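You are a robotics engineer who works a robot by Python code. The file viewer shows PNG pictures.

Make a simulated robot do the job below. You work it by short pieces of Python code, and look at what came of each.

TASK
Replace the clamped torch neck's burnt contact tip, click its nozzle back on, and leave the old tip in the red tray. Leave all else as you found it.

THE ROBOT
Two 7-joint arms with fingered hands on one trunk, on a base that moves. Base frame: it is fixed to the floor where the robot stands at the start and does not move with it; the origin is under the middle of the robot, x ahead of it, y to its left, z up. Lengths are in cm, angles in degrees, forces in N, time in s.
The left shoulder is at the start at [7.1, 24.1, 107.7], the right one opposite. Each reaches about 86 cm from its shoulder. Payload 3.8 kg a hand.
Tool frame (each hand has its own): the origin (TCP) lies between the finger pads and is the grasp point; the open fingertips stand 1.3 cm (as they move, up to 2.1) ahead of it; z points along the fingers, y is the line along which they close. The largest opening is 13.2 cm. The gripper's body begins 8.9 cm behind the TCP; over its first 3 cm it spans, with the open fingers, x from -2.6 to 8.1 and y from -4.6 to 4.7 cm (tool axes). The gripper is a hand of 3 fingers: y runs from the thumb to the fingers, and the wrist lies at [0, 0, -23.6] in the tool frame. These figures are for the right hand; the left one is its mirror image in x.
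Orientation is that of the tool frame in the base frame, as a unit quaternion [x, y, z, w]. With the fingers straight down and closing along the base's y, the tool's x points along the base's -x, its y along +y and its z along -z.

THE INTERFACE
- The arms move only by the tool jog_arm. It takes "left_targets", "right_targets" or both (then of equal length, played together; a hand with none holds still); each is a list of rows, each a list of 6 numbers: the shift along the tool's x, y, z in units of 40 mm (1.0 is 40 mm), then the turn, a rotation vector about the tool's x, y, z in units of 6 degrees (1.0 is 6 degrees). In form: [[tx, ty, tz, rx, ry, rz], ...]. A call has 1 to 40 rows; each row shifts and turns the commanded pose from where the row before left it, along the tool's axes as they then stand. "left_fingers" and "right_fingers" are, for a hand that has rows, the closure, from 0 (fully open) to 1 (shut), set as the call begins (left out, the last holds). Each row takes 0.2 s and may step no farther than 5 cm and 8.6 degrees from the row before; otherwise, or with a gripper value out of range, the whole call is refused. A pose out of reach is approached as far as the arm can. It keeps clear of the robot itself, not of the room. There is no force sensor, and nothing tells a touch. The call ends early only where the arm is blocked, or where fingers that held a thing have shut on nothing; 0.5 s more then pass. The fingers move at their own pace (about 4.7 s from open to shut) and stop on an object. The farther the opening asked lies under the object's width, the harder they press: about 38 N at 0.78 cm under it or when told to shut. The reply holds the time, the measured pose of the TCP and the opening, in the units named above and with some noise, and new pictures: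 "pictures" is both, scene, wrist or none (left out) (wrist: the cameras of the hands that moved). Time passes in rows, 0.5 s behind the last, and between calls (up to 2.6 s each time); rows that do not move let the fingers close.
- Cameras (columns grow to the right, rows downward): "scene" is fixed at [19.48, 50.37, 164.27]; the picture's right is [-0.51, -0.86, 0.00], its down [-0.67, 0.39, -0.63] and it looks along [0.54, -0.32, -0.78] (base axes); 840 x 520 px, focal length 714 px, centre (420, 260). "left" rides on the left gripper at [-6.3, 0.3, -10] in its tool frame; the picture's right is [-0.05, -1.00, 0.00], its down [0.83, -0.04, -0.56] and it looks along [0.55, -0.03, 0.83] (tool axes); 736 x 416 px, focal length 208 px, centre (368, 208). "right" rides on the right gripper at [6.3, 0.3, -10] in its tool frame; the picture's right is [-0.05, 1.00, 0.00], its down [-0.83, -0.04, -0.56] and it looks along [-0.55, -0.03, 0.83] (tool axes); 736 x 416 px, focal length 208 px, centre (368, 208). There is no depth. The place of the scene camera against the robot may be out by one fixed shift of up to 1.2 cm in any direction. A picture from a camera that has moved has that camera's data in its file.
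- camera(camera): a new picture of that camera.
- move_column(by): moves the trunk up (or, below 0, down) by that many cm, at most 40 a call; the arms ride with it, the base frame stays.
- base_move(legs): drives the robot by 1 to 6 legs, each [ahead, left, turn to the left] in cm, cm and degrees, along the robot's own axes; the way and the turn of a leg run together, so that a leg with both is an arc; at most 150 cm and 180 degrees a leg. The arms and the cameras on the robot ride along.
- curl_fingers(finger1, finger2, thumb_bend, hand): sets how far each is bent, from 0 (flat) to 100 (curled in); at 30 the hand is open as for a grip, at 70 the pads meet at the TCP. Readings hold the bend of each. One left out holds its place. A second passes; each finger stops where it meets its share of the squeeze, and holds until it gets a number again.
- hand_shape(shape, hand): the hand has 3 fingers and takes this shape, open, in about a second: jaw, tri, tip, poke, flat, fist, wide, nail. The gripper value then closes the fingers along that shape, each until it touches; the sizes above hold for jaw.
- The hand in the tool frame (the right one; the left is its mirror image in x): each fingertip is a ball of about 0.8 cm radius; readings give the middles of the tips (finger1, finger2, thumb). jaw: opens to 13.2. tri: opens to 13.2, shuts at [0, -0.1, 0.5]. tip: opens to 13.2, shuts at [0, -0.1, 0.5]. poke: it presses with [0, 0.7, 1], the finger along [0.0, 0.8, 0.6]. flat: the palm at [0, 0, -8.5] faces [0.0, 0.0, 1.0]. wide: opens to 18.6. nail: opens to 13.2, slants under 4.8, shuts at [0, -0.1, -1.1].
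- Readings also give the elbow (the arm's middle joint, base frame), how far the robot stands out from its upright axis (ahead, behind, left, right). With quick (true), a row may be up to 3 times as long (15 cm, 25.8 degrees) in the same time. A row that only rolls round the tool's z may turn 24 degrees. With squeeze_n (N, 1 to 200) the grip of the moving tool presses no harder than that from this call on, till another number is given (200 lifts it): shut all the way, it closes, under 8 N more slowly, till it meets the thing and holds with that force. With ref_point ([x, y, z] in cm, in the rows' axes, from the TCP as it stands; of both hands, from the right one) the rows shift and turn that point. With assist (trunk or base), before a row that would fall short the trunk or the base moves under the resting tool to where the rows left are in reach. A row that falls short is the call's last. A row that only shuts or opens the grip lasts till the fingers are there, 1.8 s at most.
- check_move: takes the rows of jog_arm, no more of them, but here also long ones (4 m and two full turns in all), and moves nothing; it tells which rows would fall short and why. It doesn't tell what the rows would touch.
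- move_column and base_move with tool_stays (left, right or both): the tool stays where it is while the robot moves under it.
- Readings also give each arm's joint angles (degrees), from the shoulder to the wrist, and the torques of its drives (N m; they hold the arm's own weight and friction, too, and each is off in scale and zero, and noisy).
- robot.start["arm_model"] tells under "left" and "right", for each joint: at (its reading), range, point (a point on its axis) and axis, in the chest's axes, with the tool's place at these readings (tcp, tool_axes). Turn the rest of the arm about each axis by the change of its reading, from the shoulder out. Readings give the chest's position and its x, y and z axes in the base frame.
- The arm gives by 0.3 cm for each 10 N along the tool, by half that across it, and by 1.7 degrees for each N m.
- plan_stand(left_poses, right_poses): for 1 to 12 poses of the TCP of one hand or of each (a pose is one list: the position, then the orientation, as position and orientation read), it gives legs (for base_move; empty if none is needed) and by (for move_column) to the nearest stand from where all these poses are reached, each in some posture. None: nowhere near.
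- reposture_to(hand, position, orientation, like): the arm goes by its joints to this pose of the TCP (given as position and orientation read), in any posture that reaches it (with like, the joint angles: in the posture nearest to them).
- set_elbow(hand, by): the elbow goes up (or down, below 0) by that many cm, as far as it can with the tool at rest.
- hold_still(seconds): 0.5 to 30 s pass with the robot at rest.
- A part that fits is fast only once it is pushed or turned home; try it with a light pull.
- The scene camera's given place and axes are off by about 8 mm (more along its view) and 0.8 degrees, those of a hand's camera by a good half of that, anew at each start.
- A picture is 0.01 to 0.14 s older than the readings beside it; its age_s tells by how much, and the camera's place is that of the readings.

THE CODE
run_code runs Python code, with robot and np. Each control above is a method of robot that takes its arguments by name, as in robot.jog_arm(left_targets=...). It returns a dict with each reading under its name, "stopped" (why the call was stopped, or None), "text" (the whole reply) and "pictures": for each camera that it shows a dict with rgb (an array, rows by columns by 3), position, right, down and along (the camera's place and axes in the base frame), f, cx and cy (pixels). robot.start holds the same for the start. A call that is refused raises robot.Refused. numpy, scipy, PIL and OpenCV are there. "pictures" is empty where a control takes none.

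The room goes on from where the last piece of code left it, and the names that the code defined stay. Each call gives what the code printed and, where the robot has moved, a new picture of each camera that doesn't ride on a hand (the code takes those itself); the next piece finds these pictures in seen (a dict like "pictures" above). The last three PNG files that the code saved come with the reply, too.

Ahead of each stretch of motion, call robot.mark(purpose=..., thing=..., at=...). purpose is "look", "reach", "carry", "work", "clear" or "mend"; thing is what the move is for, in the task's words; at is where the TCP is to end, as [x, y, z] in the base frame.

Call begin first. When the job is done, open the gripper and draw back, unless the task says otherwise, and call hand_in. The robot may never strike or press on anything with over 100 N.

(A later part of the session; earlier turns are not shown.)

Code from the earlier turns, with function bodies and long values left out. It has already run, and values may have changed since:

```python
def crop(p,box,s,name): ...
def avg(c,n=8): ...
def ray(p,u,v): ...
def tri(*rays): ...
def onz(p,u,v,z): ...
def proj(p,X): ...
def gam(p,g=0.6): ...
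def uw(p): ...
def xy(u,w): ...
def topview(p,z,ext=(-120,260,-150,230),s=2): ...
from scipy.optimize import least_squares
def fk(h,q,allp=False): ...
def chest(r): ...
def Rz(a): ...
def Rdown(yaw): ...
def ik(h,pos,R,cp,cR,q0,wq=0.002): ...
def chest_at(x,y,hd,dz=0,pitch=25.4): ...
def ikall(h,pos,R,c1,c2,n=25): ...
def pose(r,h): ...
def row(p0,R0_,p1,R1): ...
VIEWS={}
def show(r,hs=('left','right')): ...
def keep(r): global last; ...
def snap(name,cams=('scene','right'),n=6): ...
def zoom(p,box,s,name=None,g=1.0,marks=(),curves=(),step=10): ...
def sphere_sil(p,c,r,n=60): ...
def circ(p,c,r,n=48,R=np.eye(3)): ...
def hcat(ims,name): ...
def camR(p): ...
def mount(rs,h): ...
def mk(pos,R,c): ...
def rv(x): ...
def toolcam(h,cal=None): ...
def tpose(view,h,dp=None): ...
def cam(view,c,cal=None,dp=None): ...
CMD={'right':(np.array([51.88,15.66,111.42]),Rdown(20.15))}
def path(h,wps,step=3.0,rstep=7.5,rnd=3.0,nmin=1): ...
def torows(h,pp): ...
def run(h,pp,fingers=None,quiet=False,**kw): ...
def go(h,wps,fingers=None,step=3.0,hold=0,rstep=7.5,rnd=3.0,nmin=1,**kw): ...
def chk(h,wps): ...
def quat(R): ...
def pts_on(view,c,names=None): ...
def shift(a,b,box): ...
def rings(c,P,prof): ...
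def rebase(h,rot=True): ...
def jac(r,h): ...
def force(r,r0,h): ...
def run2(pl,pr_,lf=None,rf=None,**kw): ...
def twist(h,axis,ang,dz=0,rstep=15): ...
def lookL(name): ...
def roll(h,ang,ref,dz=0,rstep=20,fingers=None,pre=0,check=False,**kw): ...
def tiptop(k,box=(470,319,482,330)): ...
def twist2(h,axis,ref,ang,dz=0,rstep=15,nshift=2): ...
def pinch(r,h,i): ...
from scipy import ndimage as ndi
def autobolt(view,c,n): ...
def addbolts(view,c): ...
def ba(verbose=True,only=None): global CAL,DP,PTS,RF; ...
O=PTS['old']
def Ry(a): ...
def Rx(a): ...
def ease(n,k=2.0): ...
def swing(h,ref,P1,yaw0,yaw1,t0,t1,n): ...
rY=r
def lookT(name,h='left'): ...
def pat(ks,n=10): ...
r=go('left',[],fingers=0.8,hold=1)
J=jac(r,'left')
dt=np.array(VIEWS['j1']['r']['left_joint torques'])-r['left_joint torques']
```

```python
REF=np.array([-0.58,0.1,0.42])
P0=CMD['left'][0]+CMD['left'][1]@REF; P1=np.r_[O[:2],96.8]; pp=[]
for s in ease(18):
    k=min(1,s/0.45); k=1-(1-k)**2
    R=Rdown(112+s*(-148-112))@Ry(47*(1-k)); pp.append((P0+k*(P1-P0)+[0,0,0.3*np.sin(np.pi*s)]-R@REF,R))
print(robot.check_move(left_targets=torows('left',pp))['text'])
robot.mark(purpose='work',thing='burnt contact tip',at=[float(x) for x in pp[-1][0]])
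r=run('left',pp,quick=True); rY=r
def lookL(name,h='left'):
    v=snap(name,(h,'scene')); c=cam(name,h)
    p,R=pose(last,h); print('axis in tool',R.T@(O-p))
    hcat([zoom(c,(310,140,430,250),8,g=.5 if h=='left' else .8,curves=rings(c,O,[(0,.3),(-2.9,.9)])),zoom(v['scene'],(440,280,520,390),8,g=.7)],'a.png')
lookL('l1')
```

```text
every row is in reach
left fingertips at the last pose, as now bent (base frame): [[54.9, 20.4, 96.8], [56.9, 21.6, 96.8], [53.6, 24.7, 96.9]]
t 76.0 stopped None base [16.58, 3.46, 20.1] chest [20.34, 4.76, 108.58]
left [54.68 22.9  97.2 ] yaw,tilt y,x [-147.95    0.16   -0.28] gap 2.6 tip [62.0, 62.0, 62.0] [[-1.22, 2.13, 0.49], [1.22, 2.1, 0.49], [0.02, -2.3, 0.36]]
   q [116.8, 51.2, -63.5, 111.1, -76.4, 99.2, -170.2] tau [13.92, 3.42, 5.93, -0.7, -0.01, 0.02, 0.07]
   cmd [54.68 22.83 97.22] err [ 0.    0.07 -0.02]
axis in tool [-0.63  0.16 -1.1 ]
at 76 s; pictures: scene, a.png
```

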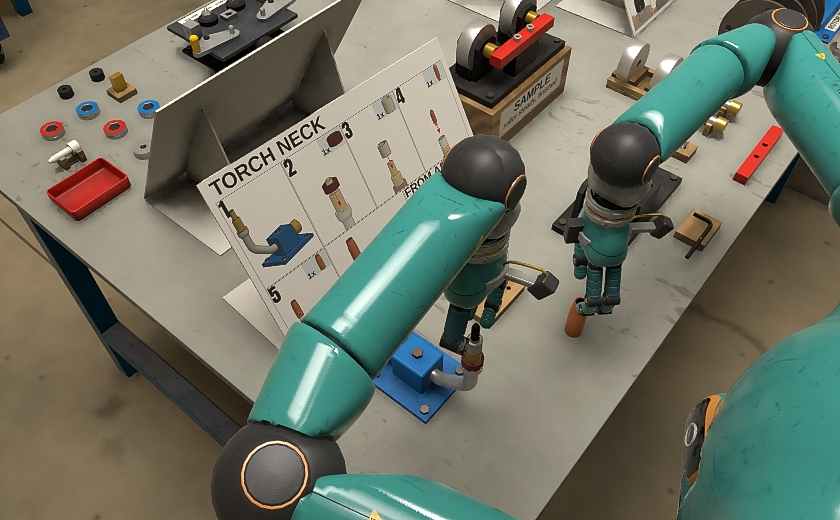

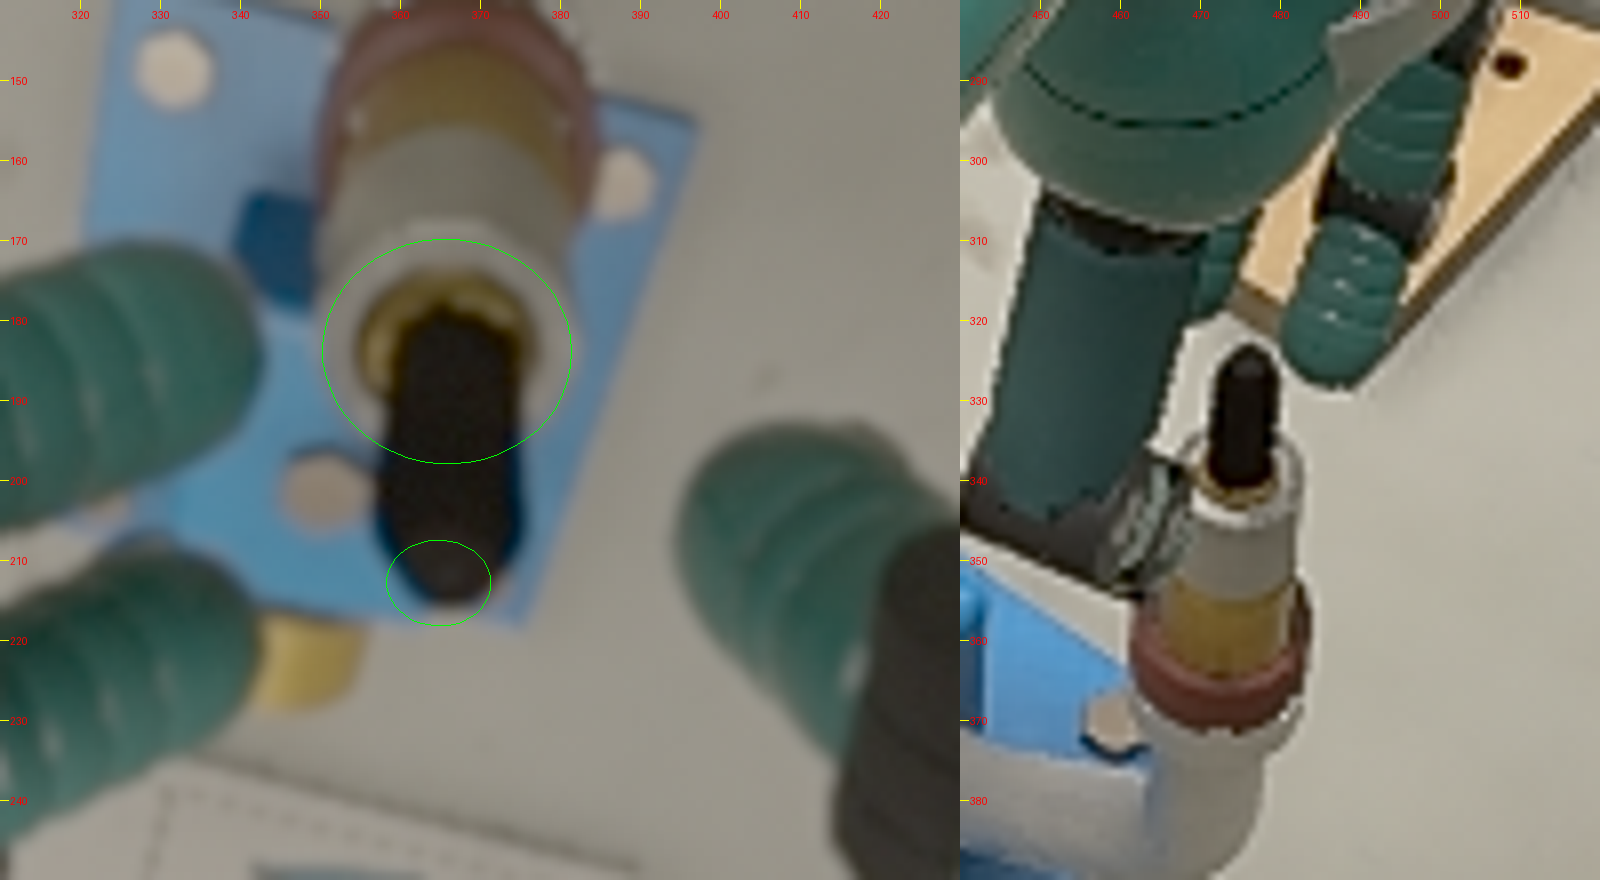

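```python
VIEWS['l1']['scene']=avg('scene',16); pat(['H','b1','l1'])
def sample(a,uv): return np.stack([ndi.map_coordinates(a[...,i],[uv[...,1]-.5,uv[...,0]-.5],order=1) for i in range(3)],-1)
def edgepts(c,pts,nrm,rng_=3.5):
    t=np.arange(-rng_,rng_+.01,.125); a=np.sqrt(np.maximum(c['rgb'],0))*0+c['rgb']
    pr_=sample(a,pts[:,None,:]+t[None,:,None]*nrm[:,None,:]); g=np.linalg.norm(ndi.gaussian_filter1d(pr_,5,axis=1,order=1),axis=2)
    i=g.argmax(1); ok=(i>2)&(i<len(t)-3); return pts+t[i][:,None]*nrm,g.max(1)*ok
def neckmodel(c,P,ax,up=0.,tip=True):
    """3D edge points of the neck (P = seated tip's top, ax = up), as seen from camera c"""
    d=c['position']-P; e1=d-ax*(d@ax); e1/=np.linalg.norm(e1); e2=np.cross(ax,e1); X=[];Nn=[]
    def arc(h,r,a0,a1,n):
        for a in np.radians(np.linspace(a0,a1,n)):
            e=np.cos(a)*e1+np.sin(a)*e2; X.append(P+h*ax+r*e); Nn.append(e)
    def side(h0,h1,r,n):
        for h in np.linspace(h0,h1,n): arc(h,r,-86,86,2)
    if tip: arc(up,.3,140,220,5); side(up-.7,up-1.5,.45,4)
    arc(-4.75,.9,-50,50,9); arc(-7.62,1.25,-50,50,7); side(-6.65,-6.65,1.25,1); side(-3.1,-4.2,.9,3)
    return np.array(X),np.array(Nn)
def fitneck(view,h,up=0.,tip=True,draw=None):
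    c=toolcam(h); c['rgb']=VIEWS[view][h]['rgb']; p,R=tpose(view,h); P0=R.T@(O-p); ax=R.T@[0,0,1.]; P=P0.copy()
    for it in range(4):
        X,Nn=neckmodel(c,P,ax,up,tip); uv=proj(c,X); n=proj(c,X+.01*Nn)-uv; n/=np.linalg.norm(n,axis=1)[:,None]
        q,w=edgepts(c,uv,n,4 if it==0 else 2.2); w=np.minimum(w/np.median(w[w>0]),1)
        s=least_squares(lambda d: np.r_[w*((proj(c,X+d)-q)*n).sum(1)/.4,(P+d-P0)/[.3,.3,.1]],np.zeros(3),loss='cauchy'); P=P+s.x
    if draw is not None: draw.append(zoom(c,(340,135,392,250),7,g=.5,marks=proj(c,neckmodel(c,P,ax,up,tip)[0])))
    return P,P0
d=[]
for k in ['L','R','S','X','Y','b1','f1','l1']: print(k,*fitneck(k,'left',draw=d if k in ['L','Y','f1','l1'] else None))
hcat(d,'a.png')
```

```text
322 161 160 160 153 145 139 148 134 143 110  64  68 | 160 160 160 153 145 140 152 142 146 111  65  68 | 166 165 158 148 145 147 162 130 159 117  61  28
323 163 160 161 156 171  95  39  40  82 118 116  77 | 162 161 160 157 174  92  24  21  76 119 114  77 | 164 164 160 153 173  94  26  16  70 133 130  29
324 164 163 166 178  96  43  50  50  44  77 133 130 | 164 162 167 179  95  19  16  16  15  70 135 129 | 163 165 164 178  93  14  11  15  11  34 173  45
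325 166 168 174  95  31  54  56  57  50  47  73 129 | 165 168 175  95  16  23  25  15  19  16  77 130 | 165 167 176  96  14  16  24  29  19  16  96 132
326 166 173 176  30  15  57  62  60  63  34  27 154 | 167 174 175  30   3  28  32  28  30  13  24 151 | 165 173 176  30   0  20  24  23  23   6  35 192
327 168 179 113  15  22  24  34  44  38  18  16 117 | 167 178 112  11  10  12  15  18  18   6  11 114 | 166 179 112  11   6   7  11  11   7   3  17 134
328 169 186 100  14  24  23  25  23  24  18  16 122 | 168 185 100  10  11  12  11  10  10   5  21 145 | 169 185 100   9   7   9   9   9   8   5  19 142
329 170 190  78  12  24  24  24  22  20  16  24 160 | 168 189  76   3  11  12  12  11  10   4  21 147 | 169 189  76   2   6   7   8   8   8   4  27 174
330 169 193  83  16  21  22  22  20  17  11  21 154 | 168 193  83   6  11  12  11   9   9   3  20 148 | 168 194  83   6   7   7   7   8   8   3  25 171
331 170 200  33  11  21  21  20  18  15  10  29 188 | 170 200  34   1  12  11  10   9   8   0  30 186 | 170 201  34   0   8   7   7   8   7   0  32 197
332 167 200  31  16  21  18  18  17  15   5  32 189 | 173 206  34   7  13  11  10   9   8   0  31 188 | 175 211  36   1   7   7   7   7   7   0  33 195
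333 208 231  40  16  22  20  17  16  12   6  77 180 | 142 196  32   8  14  12  10   8   7   2  68 178 | 172 143  19   2   7   7   8   9   8   7  85 194
334 217 233  40  14  22  21  20  15  11  10 100 190 | 172 182  28   8  15  14  14   9   5   0  58 164 |  94 102   9   3   6   7   8  10   8   0  37 127
335 228 230  42  14  20  19  18  12  10   7  98 240 | 188 176  29  11  13  13  12   7   5   1  58 142 |  89 150  24   4   7   7   7  10   8   0  40  97
336 121 138  22  15  18  20  16  12  10  24 154 226 |  97  83   8  10  13  12  11   8   4  13 105 155 | 167 116  16   5   7   8   8   9   6  17 120 121
337  72 130  24  17  16  16  16  14  12   7  84 210 |  41  71   9  13  12  11  10   9   8   1  43 113 | 180  78   8   7   7   8   7   7   6   6  78 150
338 104 119  21  16  16  15  15  13  13  11  86 175 |  78  84  12  11  12  10  10   9   8   7  66 106 |  89  78  11   7   7   6   7   8   7   4  58 148
339 114 180  44   9  14  13  13  14  11  18  82 166 |  85 125  29   7  10   9   8   9   6  10  52  65 |  67 112  24   4   6   7   6   6   4  11  63 144
340  93 126 123  33   6  12  12  14  18  84  58 163 |  74 102  98  25   4   7   5   7  11  57  44  63 |  59  97  82  18   4   6   6   8  17  61  54 130
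341 153  97 116 122  54  84  82  89  64  70  99 238 | 118  69 111 103  39  51  50  60  57  64  37 142 | 146  70  67  68  33  54  53  69  89  69  77 112
342 255 150  60  77 107 124 119 103  54  72 234 253 | 200 109  42  61  78  89  83  72  42  29 126 150 | 179 170  78  48  64  75  70  64  44  63  97 108
L [ 0.44 -0.06 -1.18] [ 0.56 -0.06 -1.03]
R [ 0.41  0.07 -0.81] [ 0.58  0.09 -0.59]
S [ 0.45  0.05 -1.3 ] [ 0.62  0.05 -1.11]
X [ 1.06 -0.25 -1.3 ] [ 1.21 -0.27 -1.17]
Y [-0.68  0.01 -1.4 ] [-0.57 -0.06 -1.18]
b1 [-0.82  0.17  1.16] [-0.64  0.22  1.61]
f1 [-0.48  0.41 -1.31] [-0.27  0.38 -1.25]
l1 [-0.81  0.12 -1.21] [-0.63  0.16 -1.1 ]
at 76 s; pictures: a.png
```

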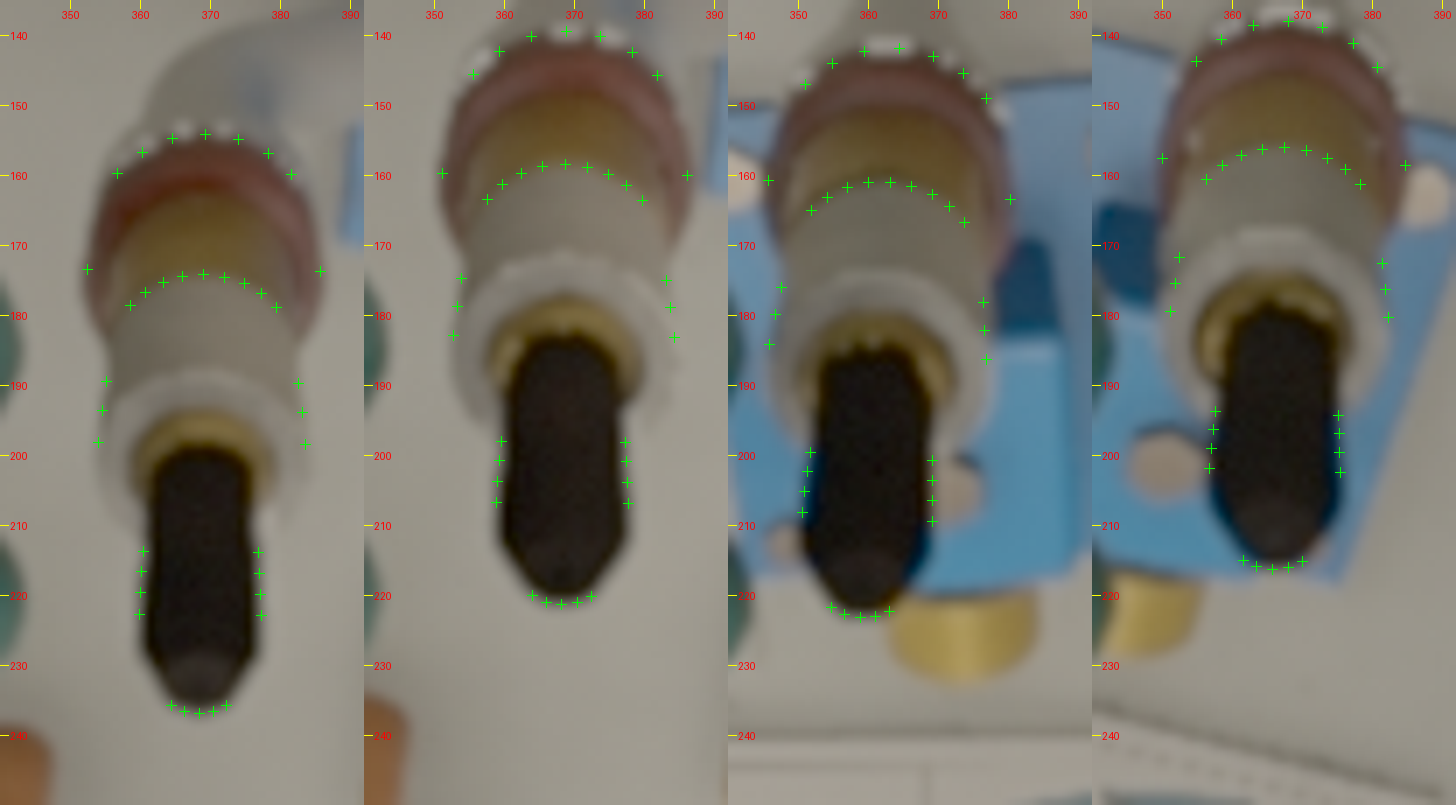

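```python
REF=np.array([-0.55,0.12,0])
r=go('left',[],fingers=1.0,hold=1,squeeze_n=16); print(force(r,rY,'left')); pinch(r,'left',0)
snap('m1',('left',))
r=run('left',twist2('left',O,REF,85,0.02,14),quick=True); print(force(r,rY,'left')); pinch(r,'left',0)
lookL('n1'); pat(['H','n1'])
hcat([zoom(VIEWS[k]['left'],(320,150,410,245),8,g=.5) for k in ['m1','n1']],'b.png')
```

```text
t 78.0 stopped None base [16.58, 3.46, 20.1] chest [20.34, 4.77, 108.58]
left [54.68 22.93 97.22] yaw,tilt y,x [-147.84   -0.06   -0.22] gap 0.01 tip [68.0, 73.0, 70.0] [[-1.23, 1.07, 0.63], [1.19, 0.17, 0.38], [-0.02, -0.77, 0.41]]
   q [116.8, 51.3, -63.5, 111.1, -76.4, 99.2, -170.0] tau [14.25, 2.66, 6.2, -1.17, 0.05, -0.04, 0.03]
   cmd [54.68 22.83 97.22] err [0.  0.1 0. ]
[-0.06 -0.46  0.67]
pinch dist 2.2 mid [-0.62  0.15  0.52] dz 0.22
t 80.1 stopped None base [16.57, 3.46, 20.1] chest [20.3, 4.78, 108.58]
left [53.75 22.94 97.24] yaw,tilt y,x [-62.58   0.22  -0.14] gap 0.01 tip [69.0, 74.0, 70.0] [[-1.22, 1.0, 0.54], [1.15, -0.03, 0.23], [-0.01, -0.8, 0.43]]
   q [121.8, 53.9, -69.9, 113.1, -73.3, 94.2, -85.1] tau [13.97, 3.49, 6.24, -1.86, -0.67, -0.56, 0.1]
   cmd [53.88 22.87 97.24] err [-0.13  0.07  0.  ]
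[ 3.62 -1.11 -0.59]
pinch dist 2.17 mid [-0.61  0.1   0.48] dz 0.11
axis in tool [-0.67  0.19 -1.06]
322 161 160 160 153 145 139 148 134 143 110  64  68 |  26  22  20  38  38  47  75  94 117 106  70  72
323 163 160 161 156 171  95  39  40  82 118 116  77 |  20  18  26  43  46  21   4   8  23 120 116  81
324 164 163 166 178  96  43  50  50  44  77 133 130 |  11  52  82  37  13   4   7  13   5  28 142 132
325 166 168 174  95  31  54  56  57  50  47  73 129 |  12  61  37   2   0  16  15  16  14   8  80 131
326 166 173 176  30  15  57  62  60  63  34  27 154 |  25  19  26   0   0  10  18  19  21   0  21 137
327 168 179 113  15  22  24  34  44  38  18  16 117 |  16  16   7   0   0   0   0   6   0   0  12 116
328 169 186 100  14  24  23  25  23  24  18  16 122 |  11  18   5   0   1   2   1   0   2   0  21 146
329 170 190  78  12  24  24  24  22  20  16  24 160 |  14  18   0   0   1   1   1   1   1   0  19 150
330 169 193  83  16  21  22  22  20  17  11  21 154 |  10  17   1   0   1   1   0   0   0   0   7  94
331 170 200  33  11  21  21  20  18  15  10  29 188 |   6  17   0   0   1   0   0   0   0  38  66  42
332 167 200  31  16  21  18  18  17  15   5  32 189 |  13  18   0   0   0   0   0  32  48  20  34  32
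333 208 231  40  16  22  20  17  16  12   6  77 180 |  78  43   0   0   0  34  48  35  12  20  36  23
334 217 233  40  14  22  21  20  15  11  10 100 190 |  10   0   0   0  32  47  48  32  28  32  36  17
335 228 230  42  14  20  19  18  12  10   7  98 240 |  38   0   0  26  53  22  24  32  20  33  16  17
336 121 138  22  15  18  20  16  12  10  24 154 226 |  26  32   6  55  26  18  22  31  20  16  13  18
337  72 130  24  17  16  16  16  14  12   7  84 210 |  22  34  30  27  18  21  19  22  22   8  16  18
338 104 119  21  16  16  15  15  13  13  11  86 175 |  15  28  23  20  19  22  19  25  25   9  15  18
339 114 180  44   9  14  13  13  14  11  18  82 166 |  33  26  20  21  16  16  15  27  26   8  16  17
340  93 126 123  33   6  12  12  14  18  84  58 163 |  30  22  20  21  16  14  12  24  22  20  12  16
341 153  97 116 122  54  84  82  89  64  70  99 238 |  24  24  22  18  18  13  15  17  28  35  10  13
342 255 150  60  77 107 124 119 103  54  72 234 253 |  25  25  23  18  18  15  18  14  24  30  32  12
at 80 s; pictures: scene, a.png, b.png
```

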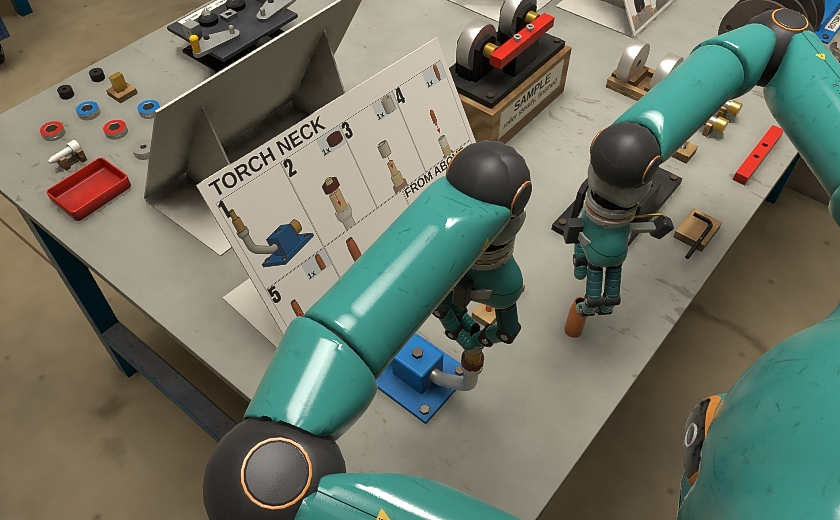

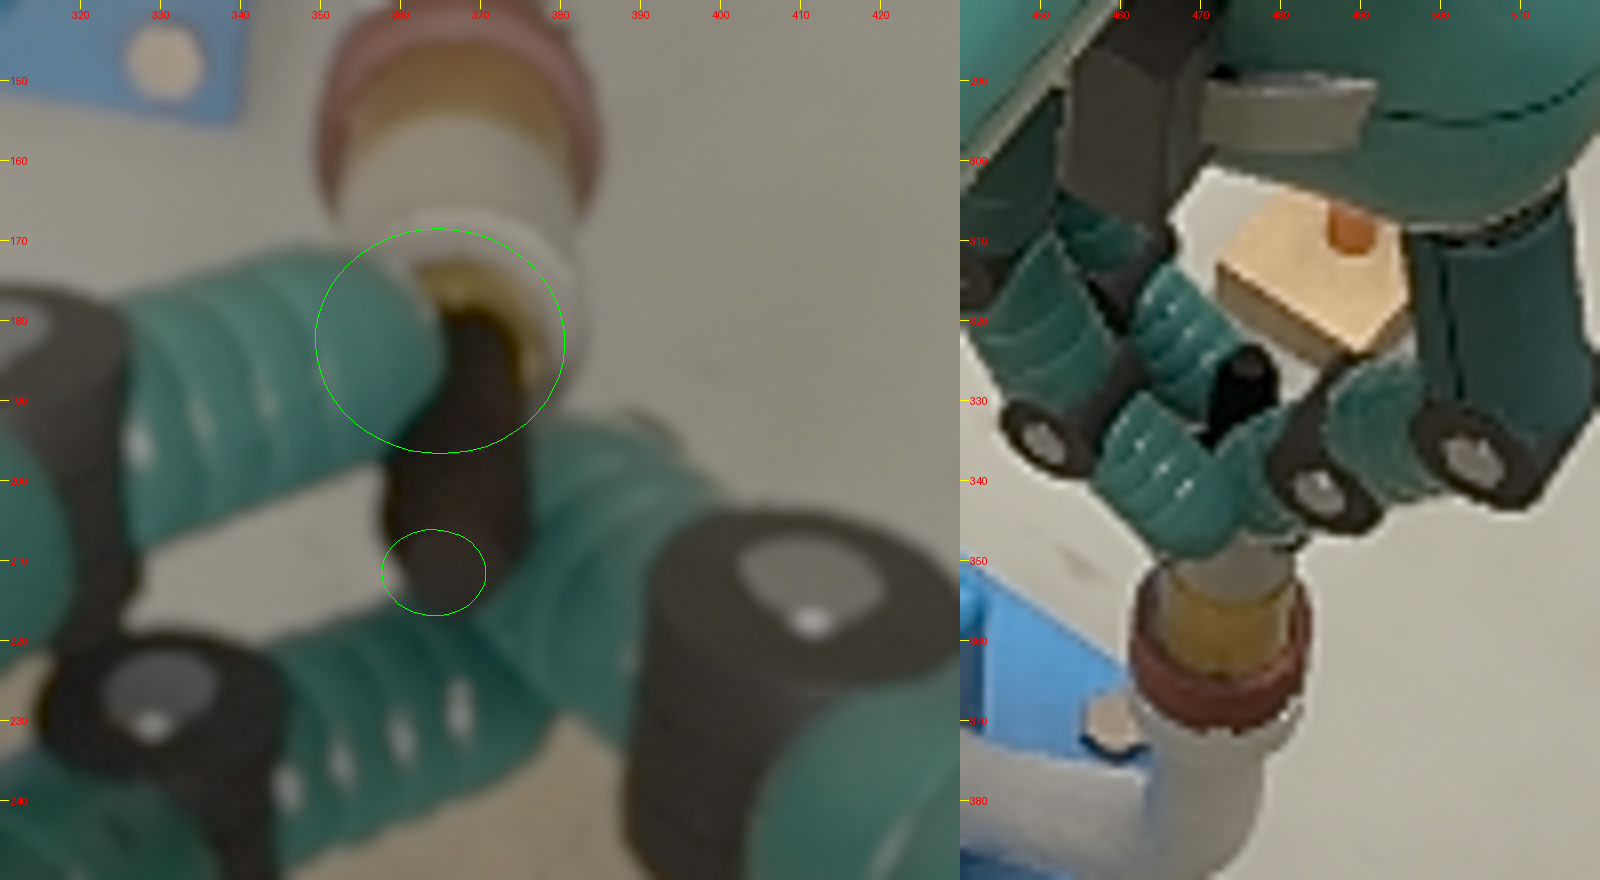

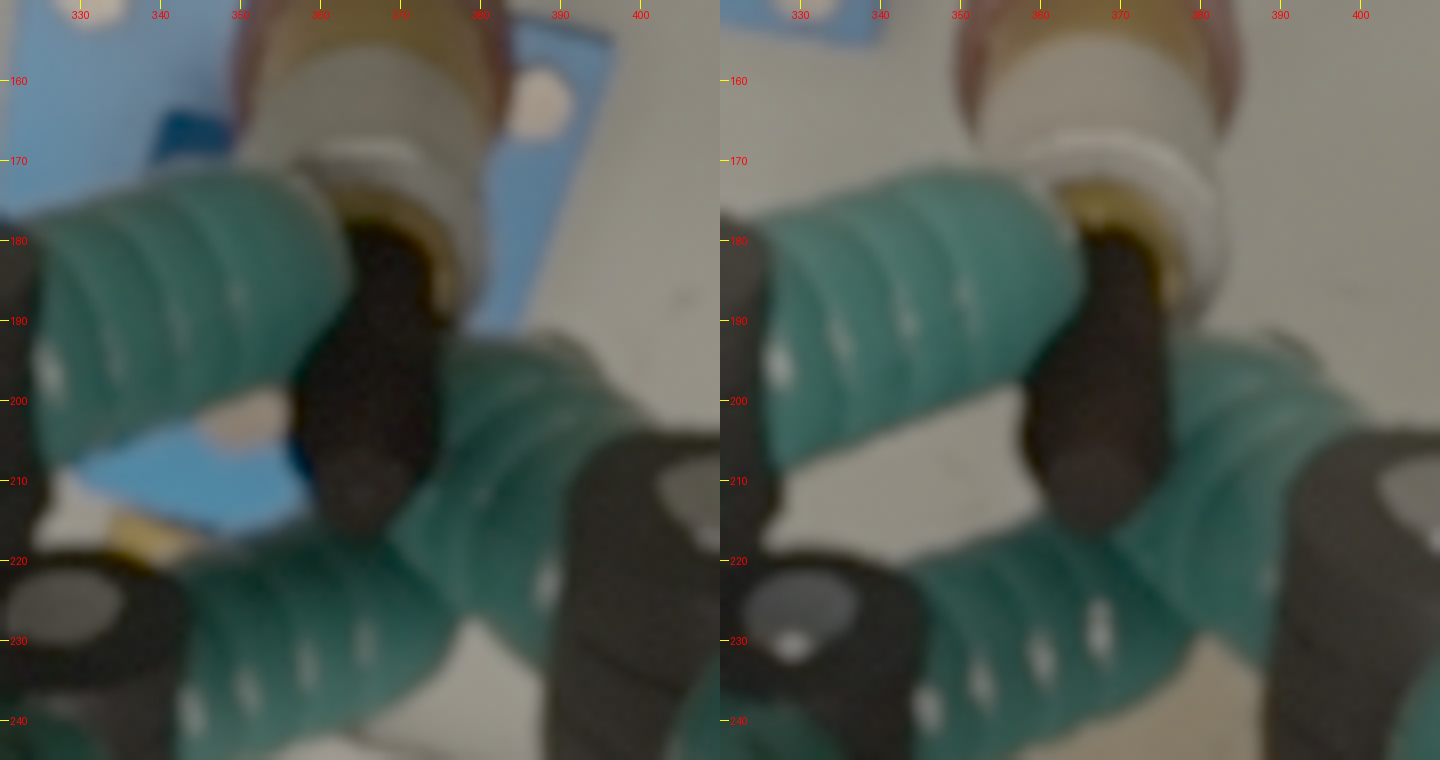

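```python
REF=np.array([-0.62,0.17,0])
pp=twist2('left',O,REF,268,0.09,18); print(robot.check_move(left_targets=torows('left',pp))['text'])
r=run('left',pp,quick=True); print(force(r,VIEWS['f1']['r'],'left')); pinch(r,'left',0)
lookL('o1'); pat(['H','o1'])
hcat([zoom(VIEWS[k]['left'],(320,150,410,245),8,g=.5) for k in ['m1','o1']],'b.png')
```

```text
every row is in reach
left fingertips at the last pose, as now bent (base frame): [[54.1, 21.4, 96.8], [55.9, 23.4, 97.2], [54.5, 23.5, 97.0]]
t 83.9 stopped None base [16.58, 3.47, 20.1] chest [20.38, 4.78, 108.55]
left [54.77 23.01 97.4 ] yaw,tilt y,x [-155.04    0.42   -0.21] gap 0.01 tip [68.0, 74.0, 70.0] [[-1.19, 1.12, 0.66], [1.15, -0.03, 0.23], [-0.01, -0.8, 0.43]]
   q [147.9, 54.2, -103.6, 110.8, -58.8, 72.7, 171.5] tau [13.12, 2.47, 5.88, -2.51, 0.05, 0.35, -0.02]
   cmd [54.73 22.85 97.33] err [0.04 0.16 0.07]
[-1.27  1.01  2.96]
pinch dist 2.25 mid [-0.6   0.16  0.55] dz 0.23
axis in tool [-0.73  0.3  -0.9 ]
322 161 160 160 153 145 139 148 134 143 110  64  68 | 148 166 153 150 153 160 100  77 120 125  24  19
323 163 160 161 156 171  95  39  40  82 118 116  77 | 183 161 158 162 164  36   9   8  17  33  30  14
324 164 163 166 178  96  43  50  50  44  77 133 130 | 172 160 173 136  34  14  21  30  13  10  44  12
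325 166 168 174  95  31  54  56  57  50  47  73 129 | 171 167 158  31   0  26  21  20  20  15   6  35
326 166 173 176  30  15  57  62  60  63  34  27 154 | 190 187 166  25   0  10  23  22  17   6   0  18
327 168 179 113  15  22  24  34  44  38  18  16 117 |  41 145 118  14   0   4   5   4   7   9   0  12
328 169 186 100  14  24  23  25  23  24  18  16 122 |  11  25  26  14   1   6   6   6   7   8   0  20
329 170 190  78  12  24  24  24  22  20  16  24 160 |  18  19  20  24   0   5   6   6   8   7   0  26
330 169 193  83  16  21  22  22  20  17  11  21 154 |  21  22  21  18   0   4   6   5   7   8   0  27
331 170 200  33  11  21  21  20  18  15  10  29 188 |  21  22  18  34   0   0   4   6   6   5   0  34
332 167 200  31  16  21  18  18  17  15   5  32 189 |  22  19  18  57  38   0   3   6   6   4   0  32
333 208 231  40  16  22  20  17  16  12   6  77 180 |  55  42  10  26  66   0   5   8   8   6  10  28
334 217 233  40  14  22  21  20  15  11  10 100 190 |  76  50  18  26  42   0   4   8   9   7  12  28
335 228 230  42  14  20  19  18  12  10   7  98 240 |  65  21  54  47  48   0   4   8   8   4   2  30
336 121 138  22  15  18  20  16  12  10  24 154 226 |  63  29  50  34  38   0   3   7   7   5  60  40
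337  72 130  24  17  16  16  16  14  12   7  84 210 |  32  54  53  46  32   0   5   6   6   4  33  69
338 104 119  21  16  16  15  15  13  13  11  86 175 |  24  48  35  47   0   2   5   5   4   4  22  74
339 114 180  44   9  14  13  13  14  11  18  82 166 |  80  40  68   7   0   4   6   4   6  30  47  75
340  93 126 123  33   6  12  12  14  18  84  58 163 |  63  69  35  17   6   5   6   9  44  69  42  61
341 153  97 116 122  54  84  82  89  64  70  99 238 |  63  29  43  43  59  51  54  65  61  62  42  81
342 255 150  60  77 107 124 119 103  54  72 234 253 |  51  52  30  42  64  62  58  61  39  45  96 110
at 84 s; pictures: scene, a.png, b.png
```

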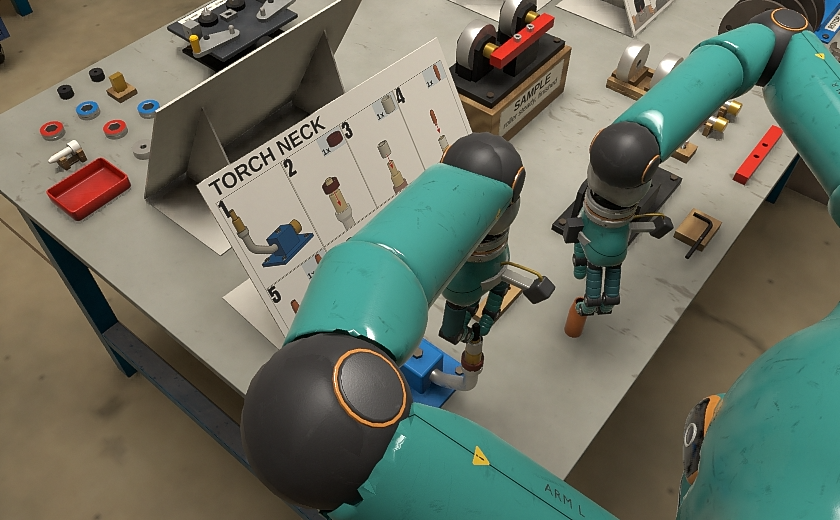

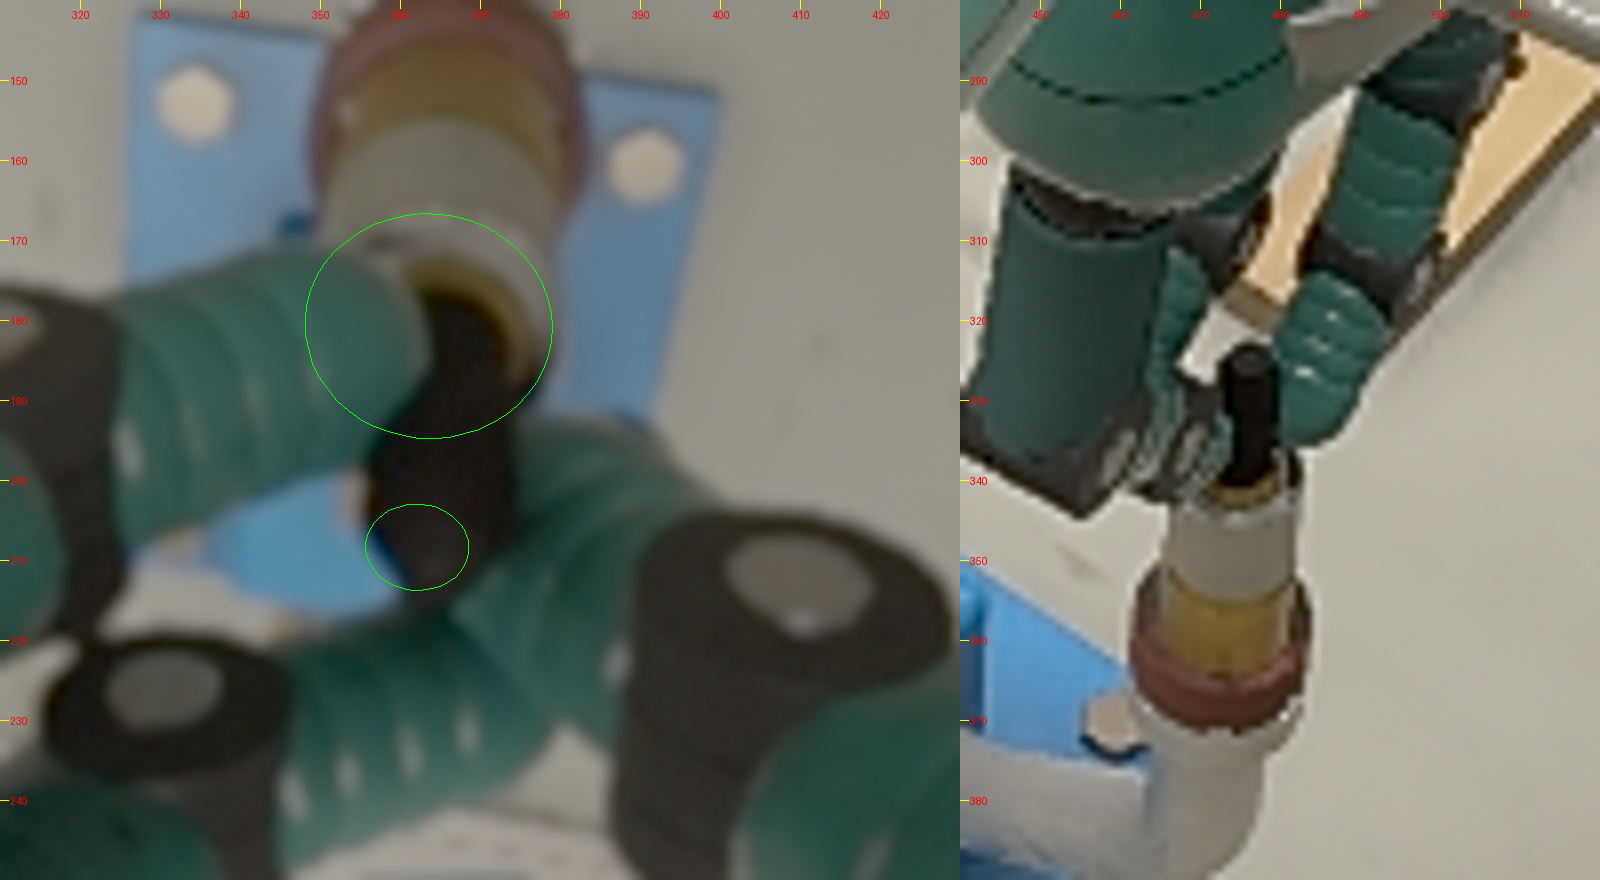

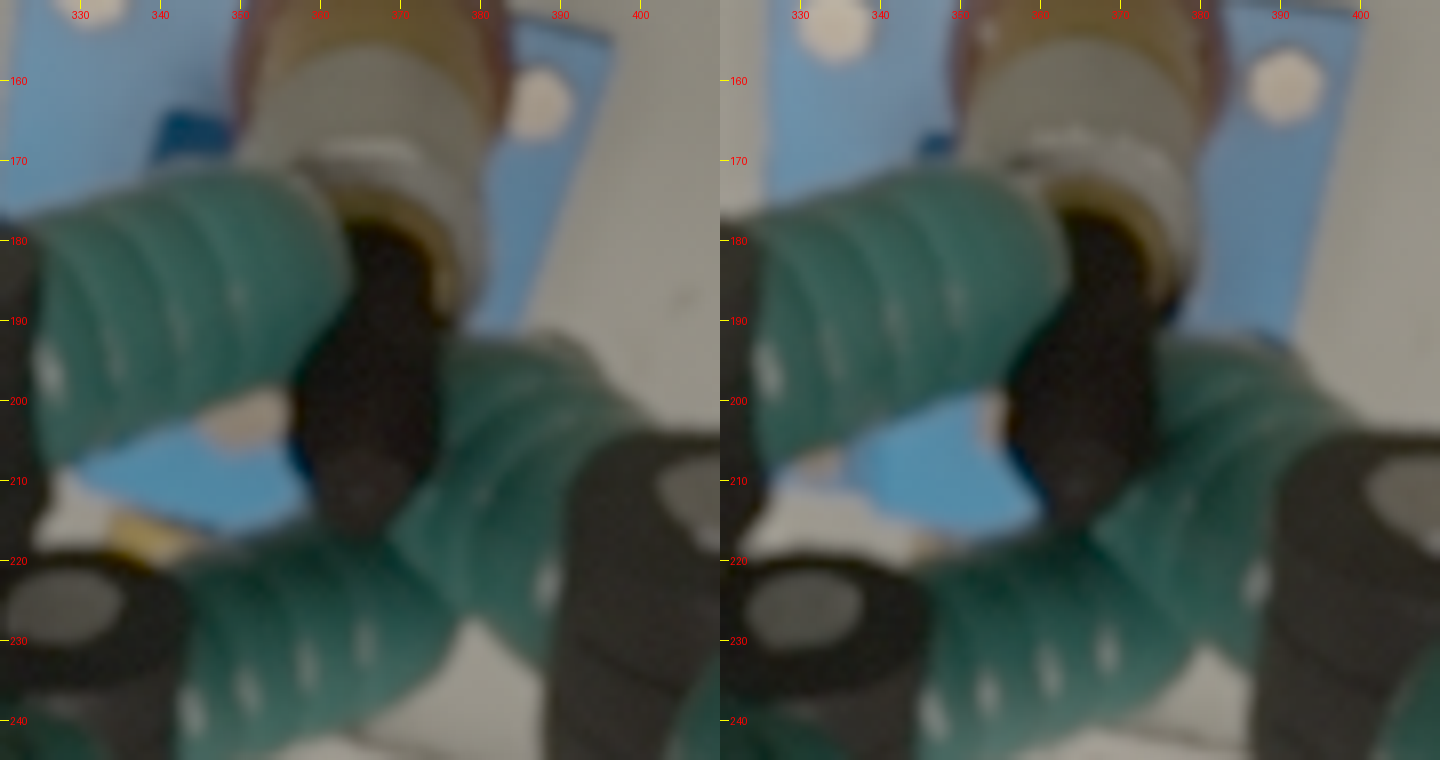

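```python
def axisposes(P,ref,y0,y1,z0,z1,rstep,pull=0.):
    n=2
    while abs(y1-y0)*np.diff(np.r_[0,ease(n)]).max()>rstep: n+=1
    out=[]
    for i,s in enumerate(ease(n)):
        R=Rdown(y0+s*(y1-y0)); z=z0+s*(z1-z0)+pull*np.clip((i-(n-5))/4,0,1)
        out.append((np.r_[P[:2],z]-R@ref,R))
    return out
def toprow(k):
    g=VIEWS[k]['scene']['rgb'][312:330,475:477,0].mean(1); return g.round().astype(int)
YA,YB=-147.,205.; zc=97.22; turns=395/360
def unscrew(name):
    global zc,turns
    zc+=0.098
    r0_=run('left',[CMD['left']]+axisposes(O,REF,YB,YA,CMD['left'][0][2],zc,24),fingers=0.87,quick=True,quiet=True)
    snap(name+'a',('left','scene'))
    print('open',*fitneck(name+'a','left',up=0.1*turns),toprow(name+'a'))
    r=run('left',[CMD['left']]+axisposes(O,REF,YA,YB,zc,zc+0.098,21,pull=0.2),fingers=1.0,quick=True)
    turns+=352/360; print('turns',turns,'force',force(r,VIEWS['f1']['r'],'left')); pinch(r,'left',0)
    snap(name,('left','scene')); print(toprow(name))
    hcat([zoom(VIEWS[k]['left'],(330,150,400,245),6,g=.5) for k in [name+'a',name]]+[zoom(VIEWS[k]['scene'],(462,312,488,350),15,g=.7) for k in [name+'a',name]],'a.png')
print(toprow('H'))
unscrew('p1')
```

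```text
[195 201 203  86  64  71  72  65  80 123 142  39  50  56  61  39  24  23]
open [-0.83  0.2  -1.06] [-0.6   0.14 -0.93] [197 200 202  97  65  72  73  65  86 146  92  10  27  21  22   5   7   6]
t 93.6 stopped None base [16.57, 3.47, 20.1] chest [20.34, 4.78, 108.55]
left [54.8  22.78 97.53] yaw,tilt y,x [-154.82    0.11   -0.02] gap 0.0 tip [68.0, 74.0, 70.0] [[-1.14, 1.07, 0.61], [1.24, -0.04, 0.24], [-0.07, -0.73, 0.4]]
   q [147.7, 54.4, -102.8, 111.1, -59.3, 73.2, 172.2] tau [15.13, 3.18, 6.59, -3.26, -0.1, -0.07, 0.01]
   cmd [54.73 22.85 97.62] err [ 0.07 -0.07 -0.09]
turns 2.075 force [0.21 0.06 6.34]
pinch dist 2.09 mid [-0.6   0.17  0.51] dz 0.21
[ 70 151 170  98  69  75  76  70  86 127  19  16  25  25  10   6   7   6]
at 94 s; pictures: scene, a.png
```

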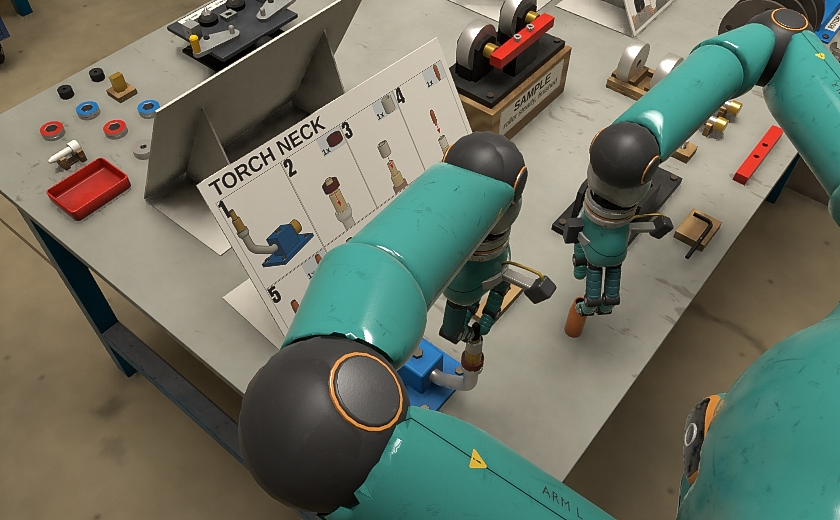

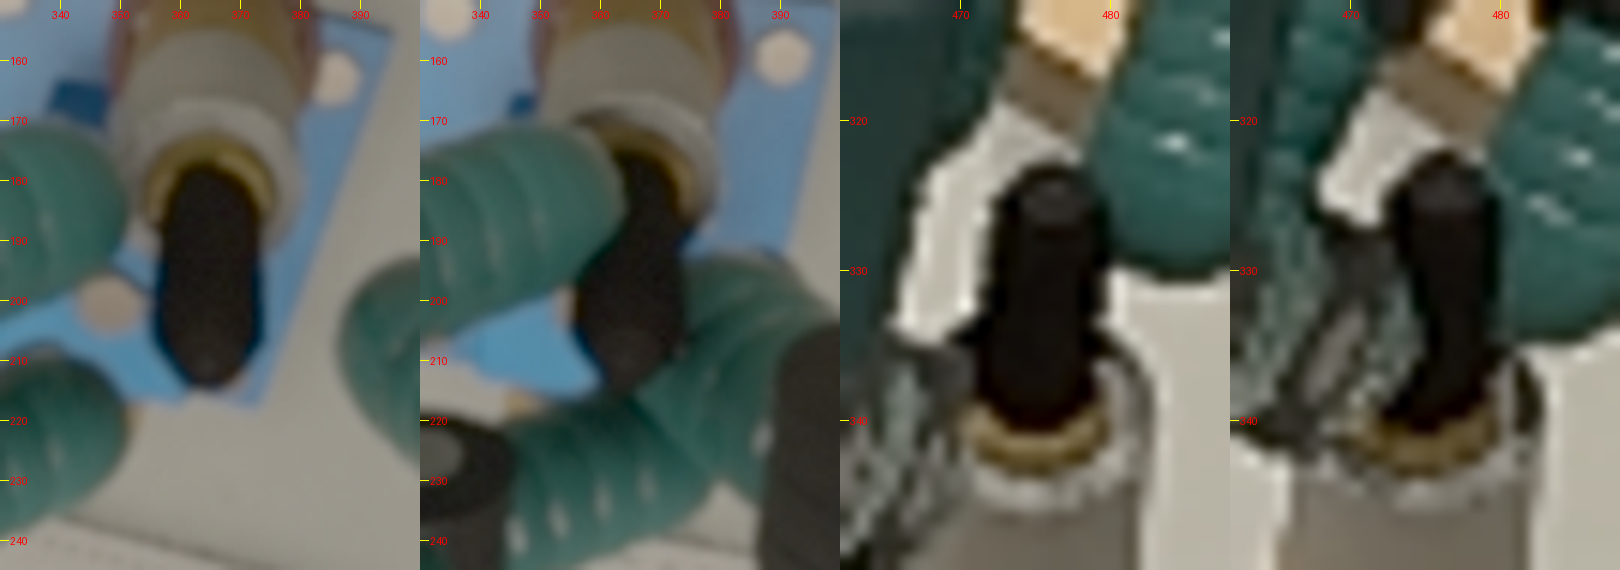

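```python
unscrew('q1')
```

```text
open [-0.88  0.18 -0.94] [-0.69  0.02 -0.74] [197 201 203  97  64  71  71  64  86 135  20  16  24  25  12   8   8   7]
t 103.4 stopped None base [16.58, 3.47, 20.1] chest [20.37, 4.78, 108.63]
left [54.86 22.75 97.73] yaw,tilt y,x [-154.93    0.22   -0.05] gap 0.0 tip [68.0, 74.0, 71.0] [[-1.17, 1.12, 0.59], [1.19, 0.18, 0.23], [0.03, -0.58, 0.28]]
   q [147.2, 54.5, -102.2, 110.8, -59.4, 73.6, 172.0] tau [14.72, 3.01, 6.24, -2.73, 0.06, 0.39, 0.0]
   cmd [54.73 22.85 97.71] err [ 0.13 -0.1   0.02]
turns 3.052777777777778 force [-1.46  1.23  6.01]
pinch dist 2.08 mid [-0.57  0.27  0.43] dz 0.31
[186 206 191  88  70  77  77  72  92  95  12  21  22  21   7   8   8   6]
at 103 s; pictures: scene, a.png
```

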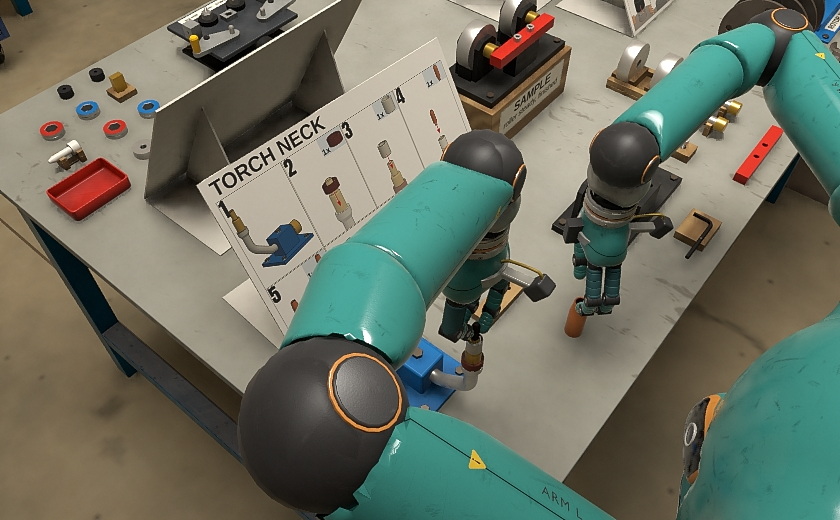

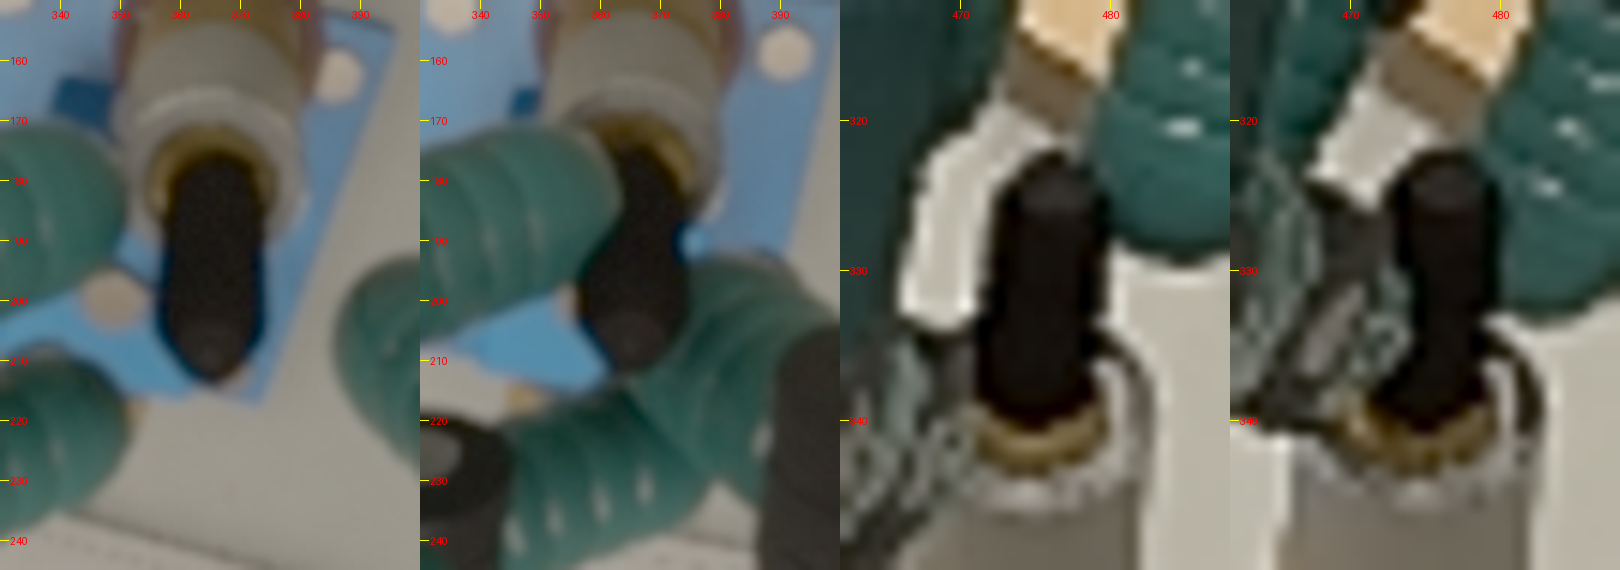

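```python
REF=np.array([-0.56,0.17,0]); zc-=0.08; unscrew('r1')
```

```text
open [-0.79  0.15 -0.78] [-0.61  0.04 -0.53] [198 199 200  96  66  73  74  68  92  93  14  20  22  22   8   8   8   7]
t 113.3 stopped None base [16.57, 3.47, 20.1] chest [20.39, 4.7, 108.88]
left [54.71 22.97 97.77] yaw,tilt y,x [-155.04    0.22   -0.05] gap 0.15 tip [68.0, 74.0, 71.0] [[-1.18, 1.11, 0.53], [1.22, 0.07, 0.2], [0.01, -0.65, 0.31]]
   q [146.9, 54.7, -101.5, 111.0, -59.7, 74.2, 172.4] tau [15.11, 2.92, 6.68, -2.94, 0.13, -0.43, 0.09]
   cmd [54.67 22.82 97.73] err [0.04 0.15 0.04]
turns 4.030555555555556 force [ 0.16 -1.66  5.55]
pinch dist 2.12 mid [-0.58  0.23  0.42] dz 0.22
[ 64 148 190  95  67  74  74  69  95  22  14  22  21  10   8   6   5   4]
at 113 s; pictures: scene, a.png
```

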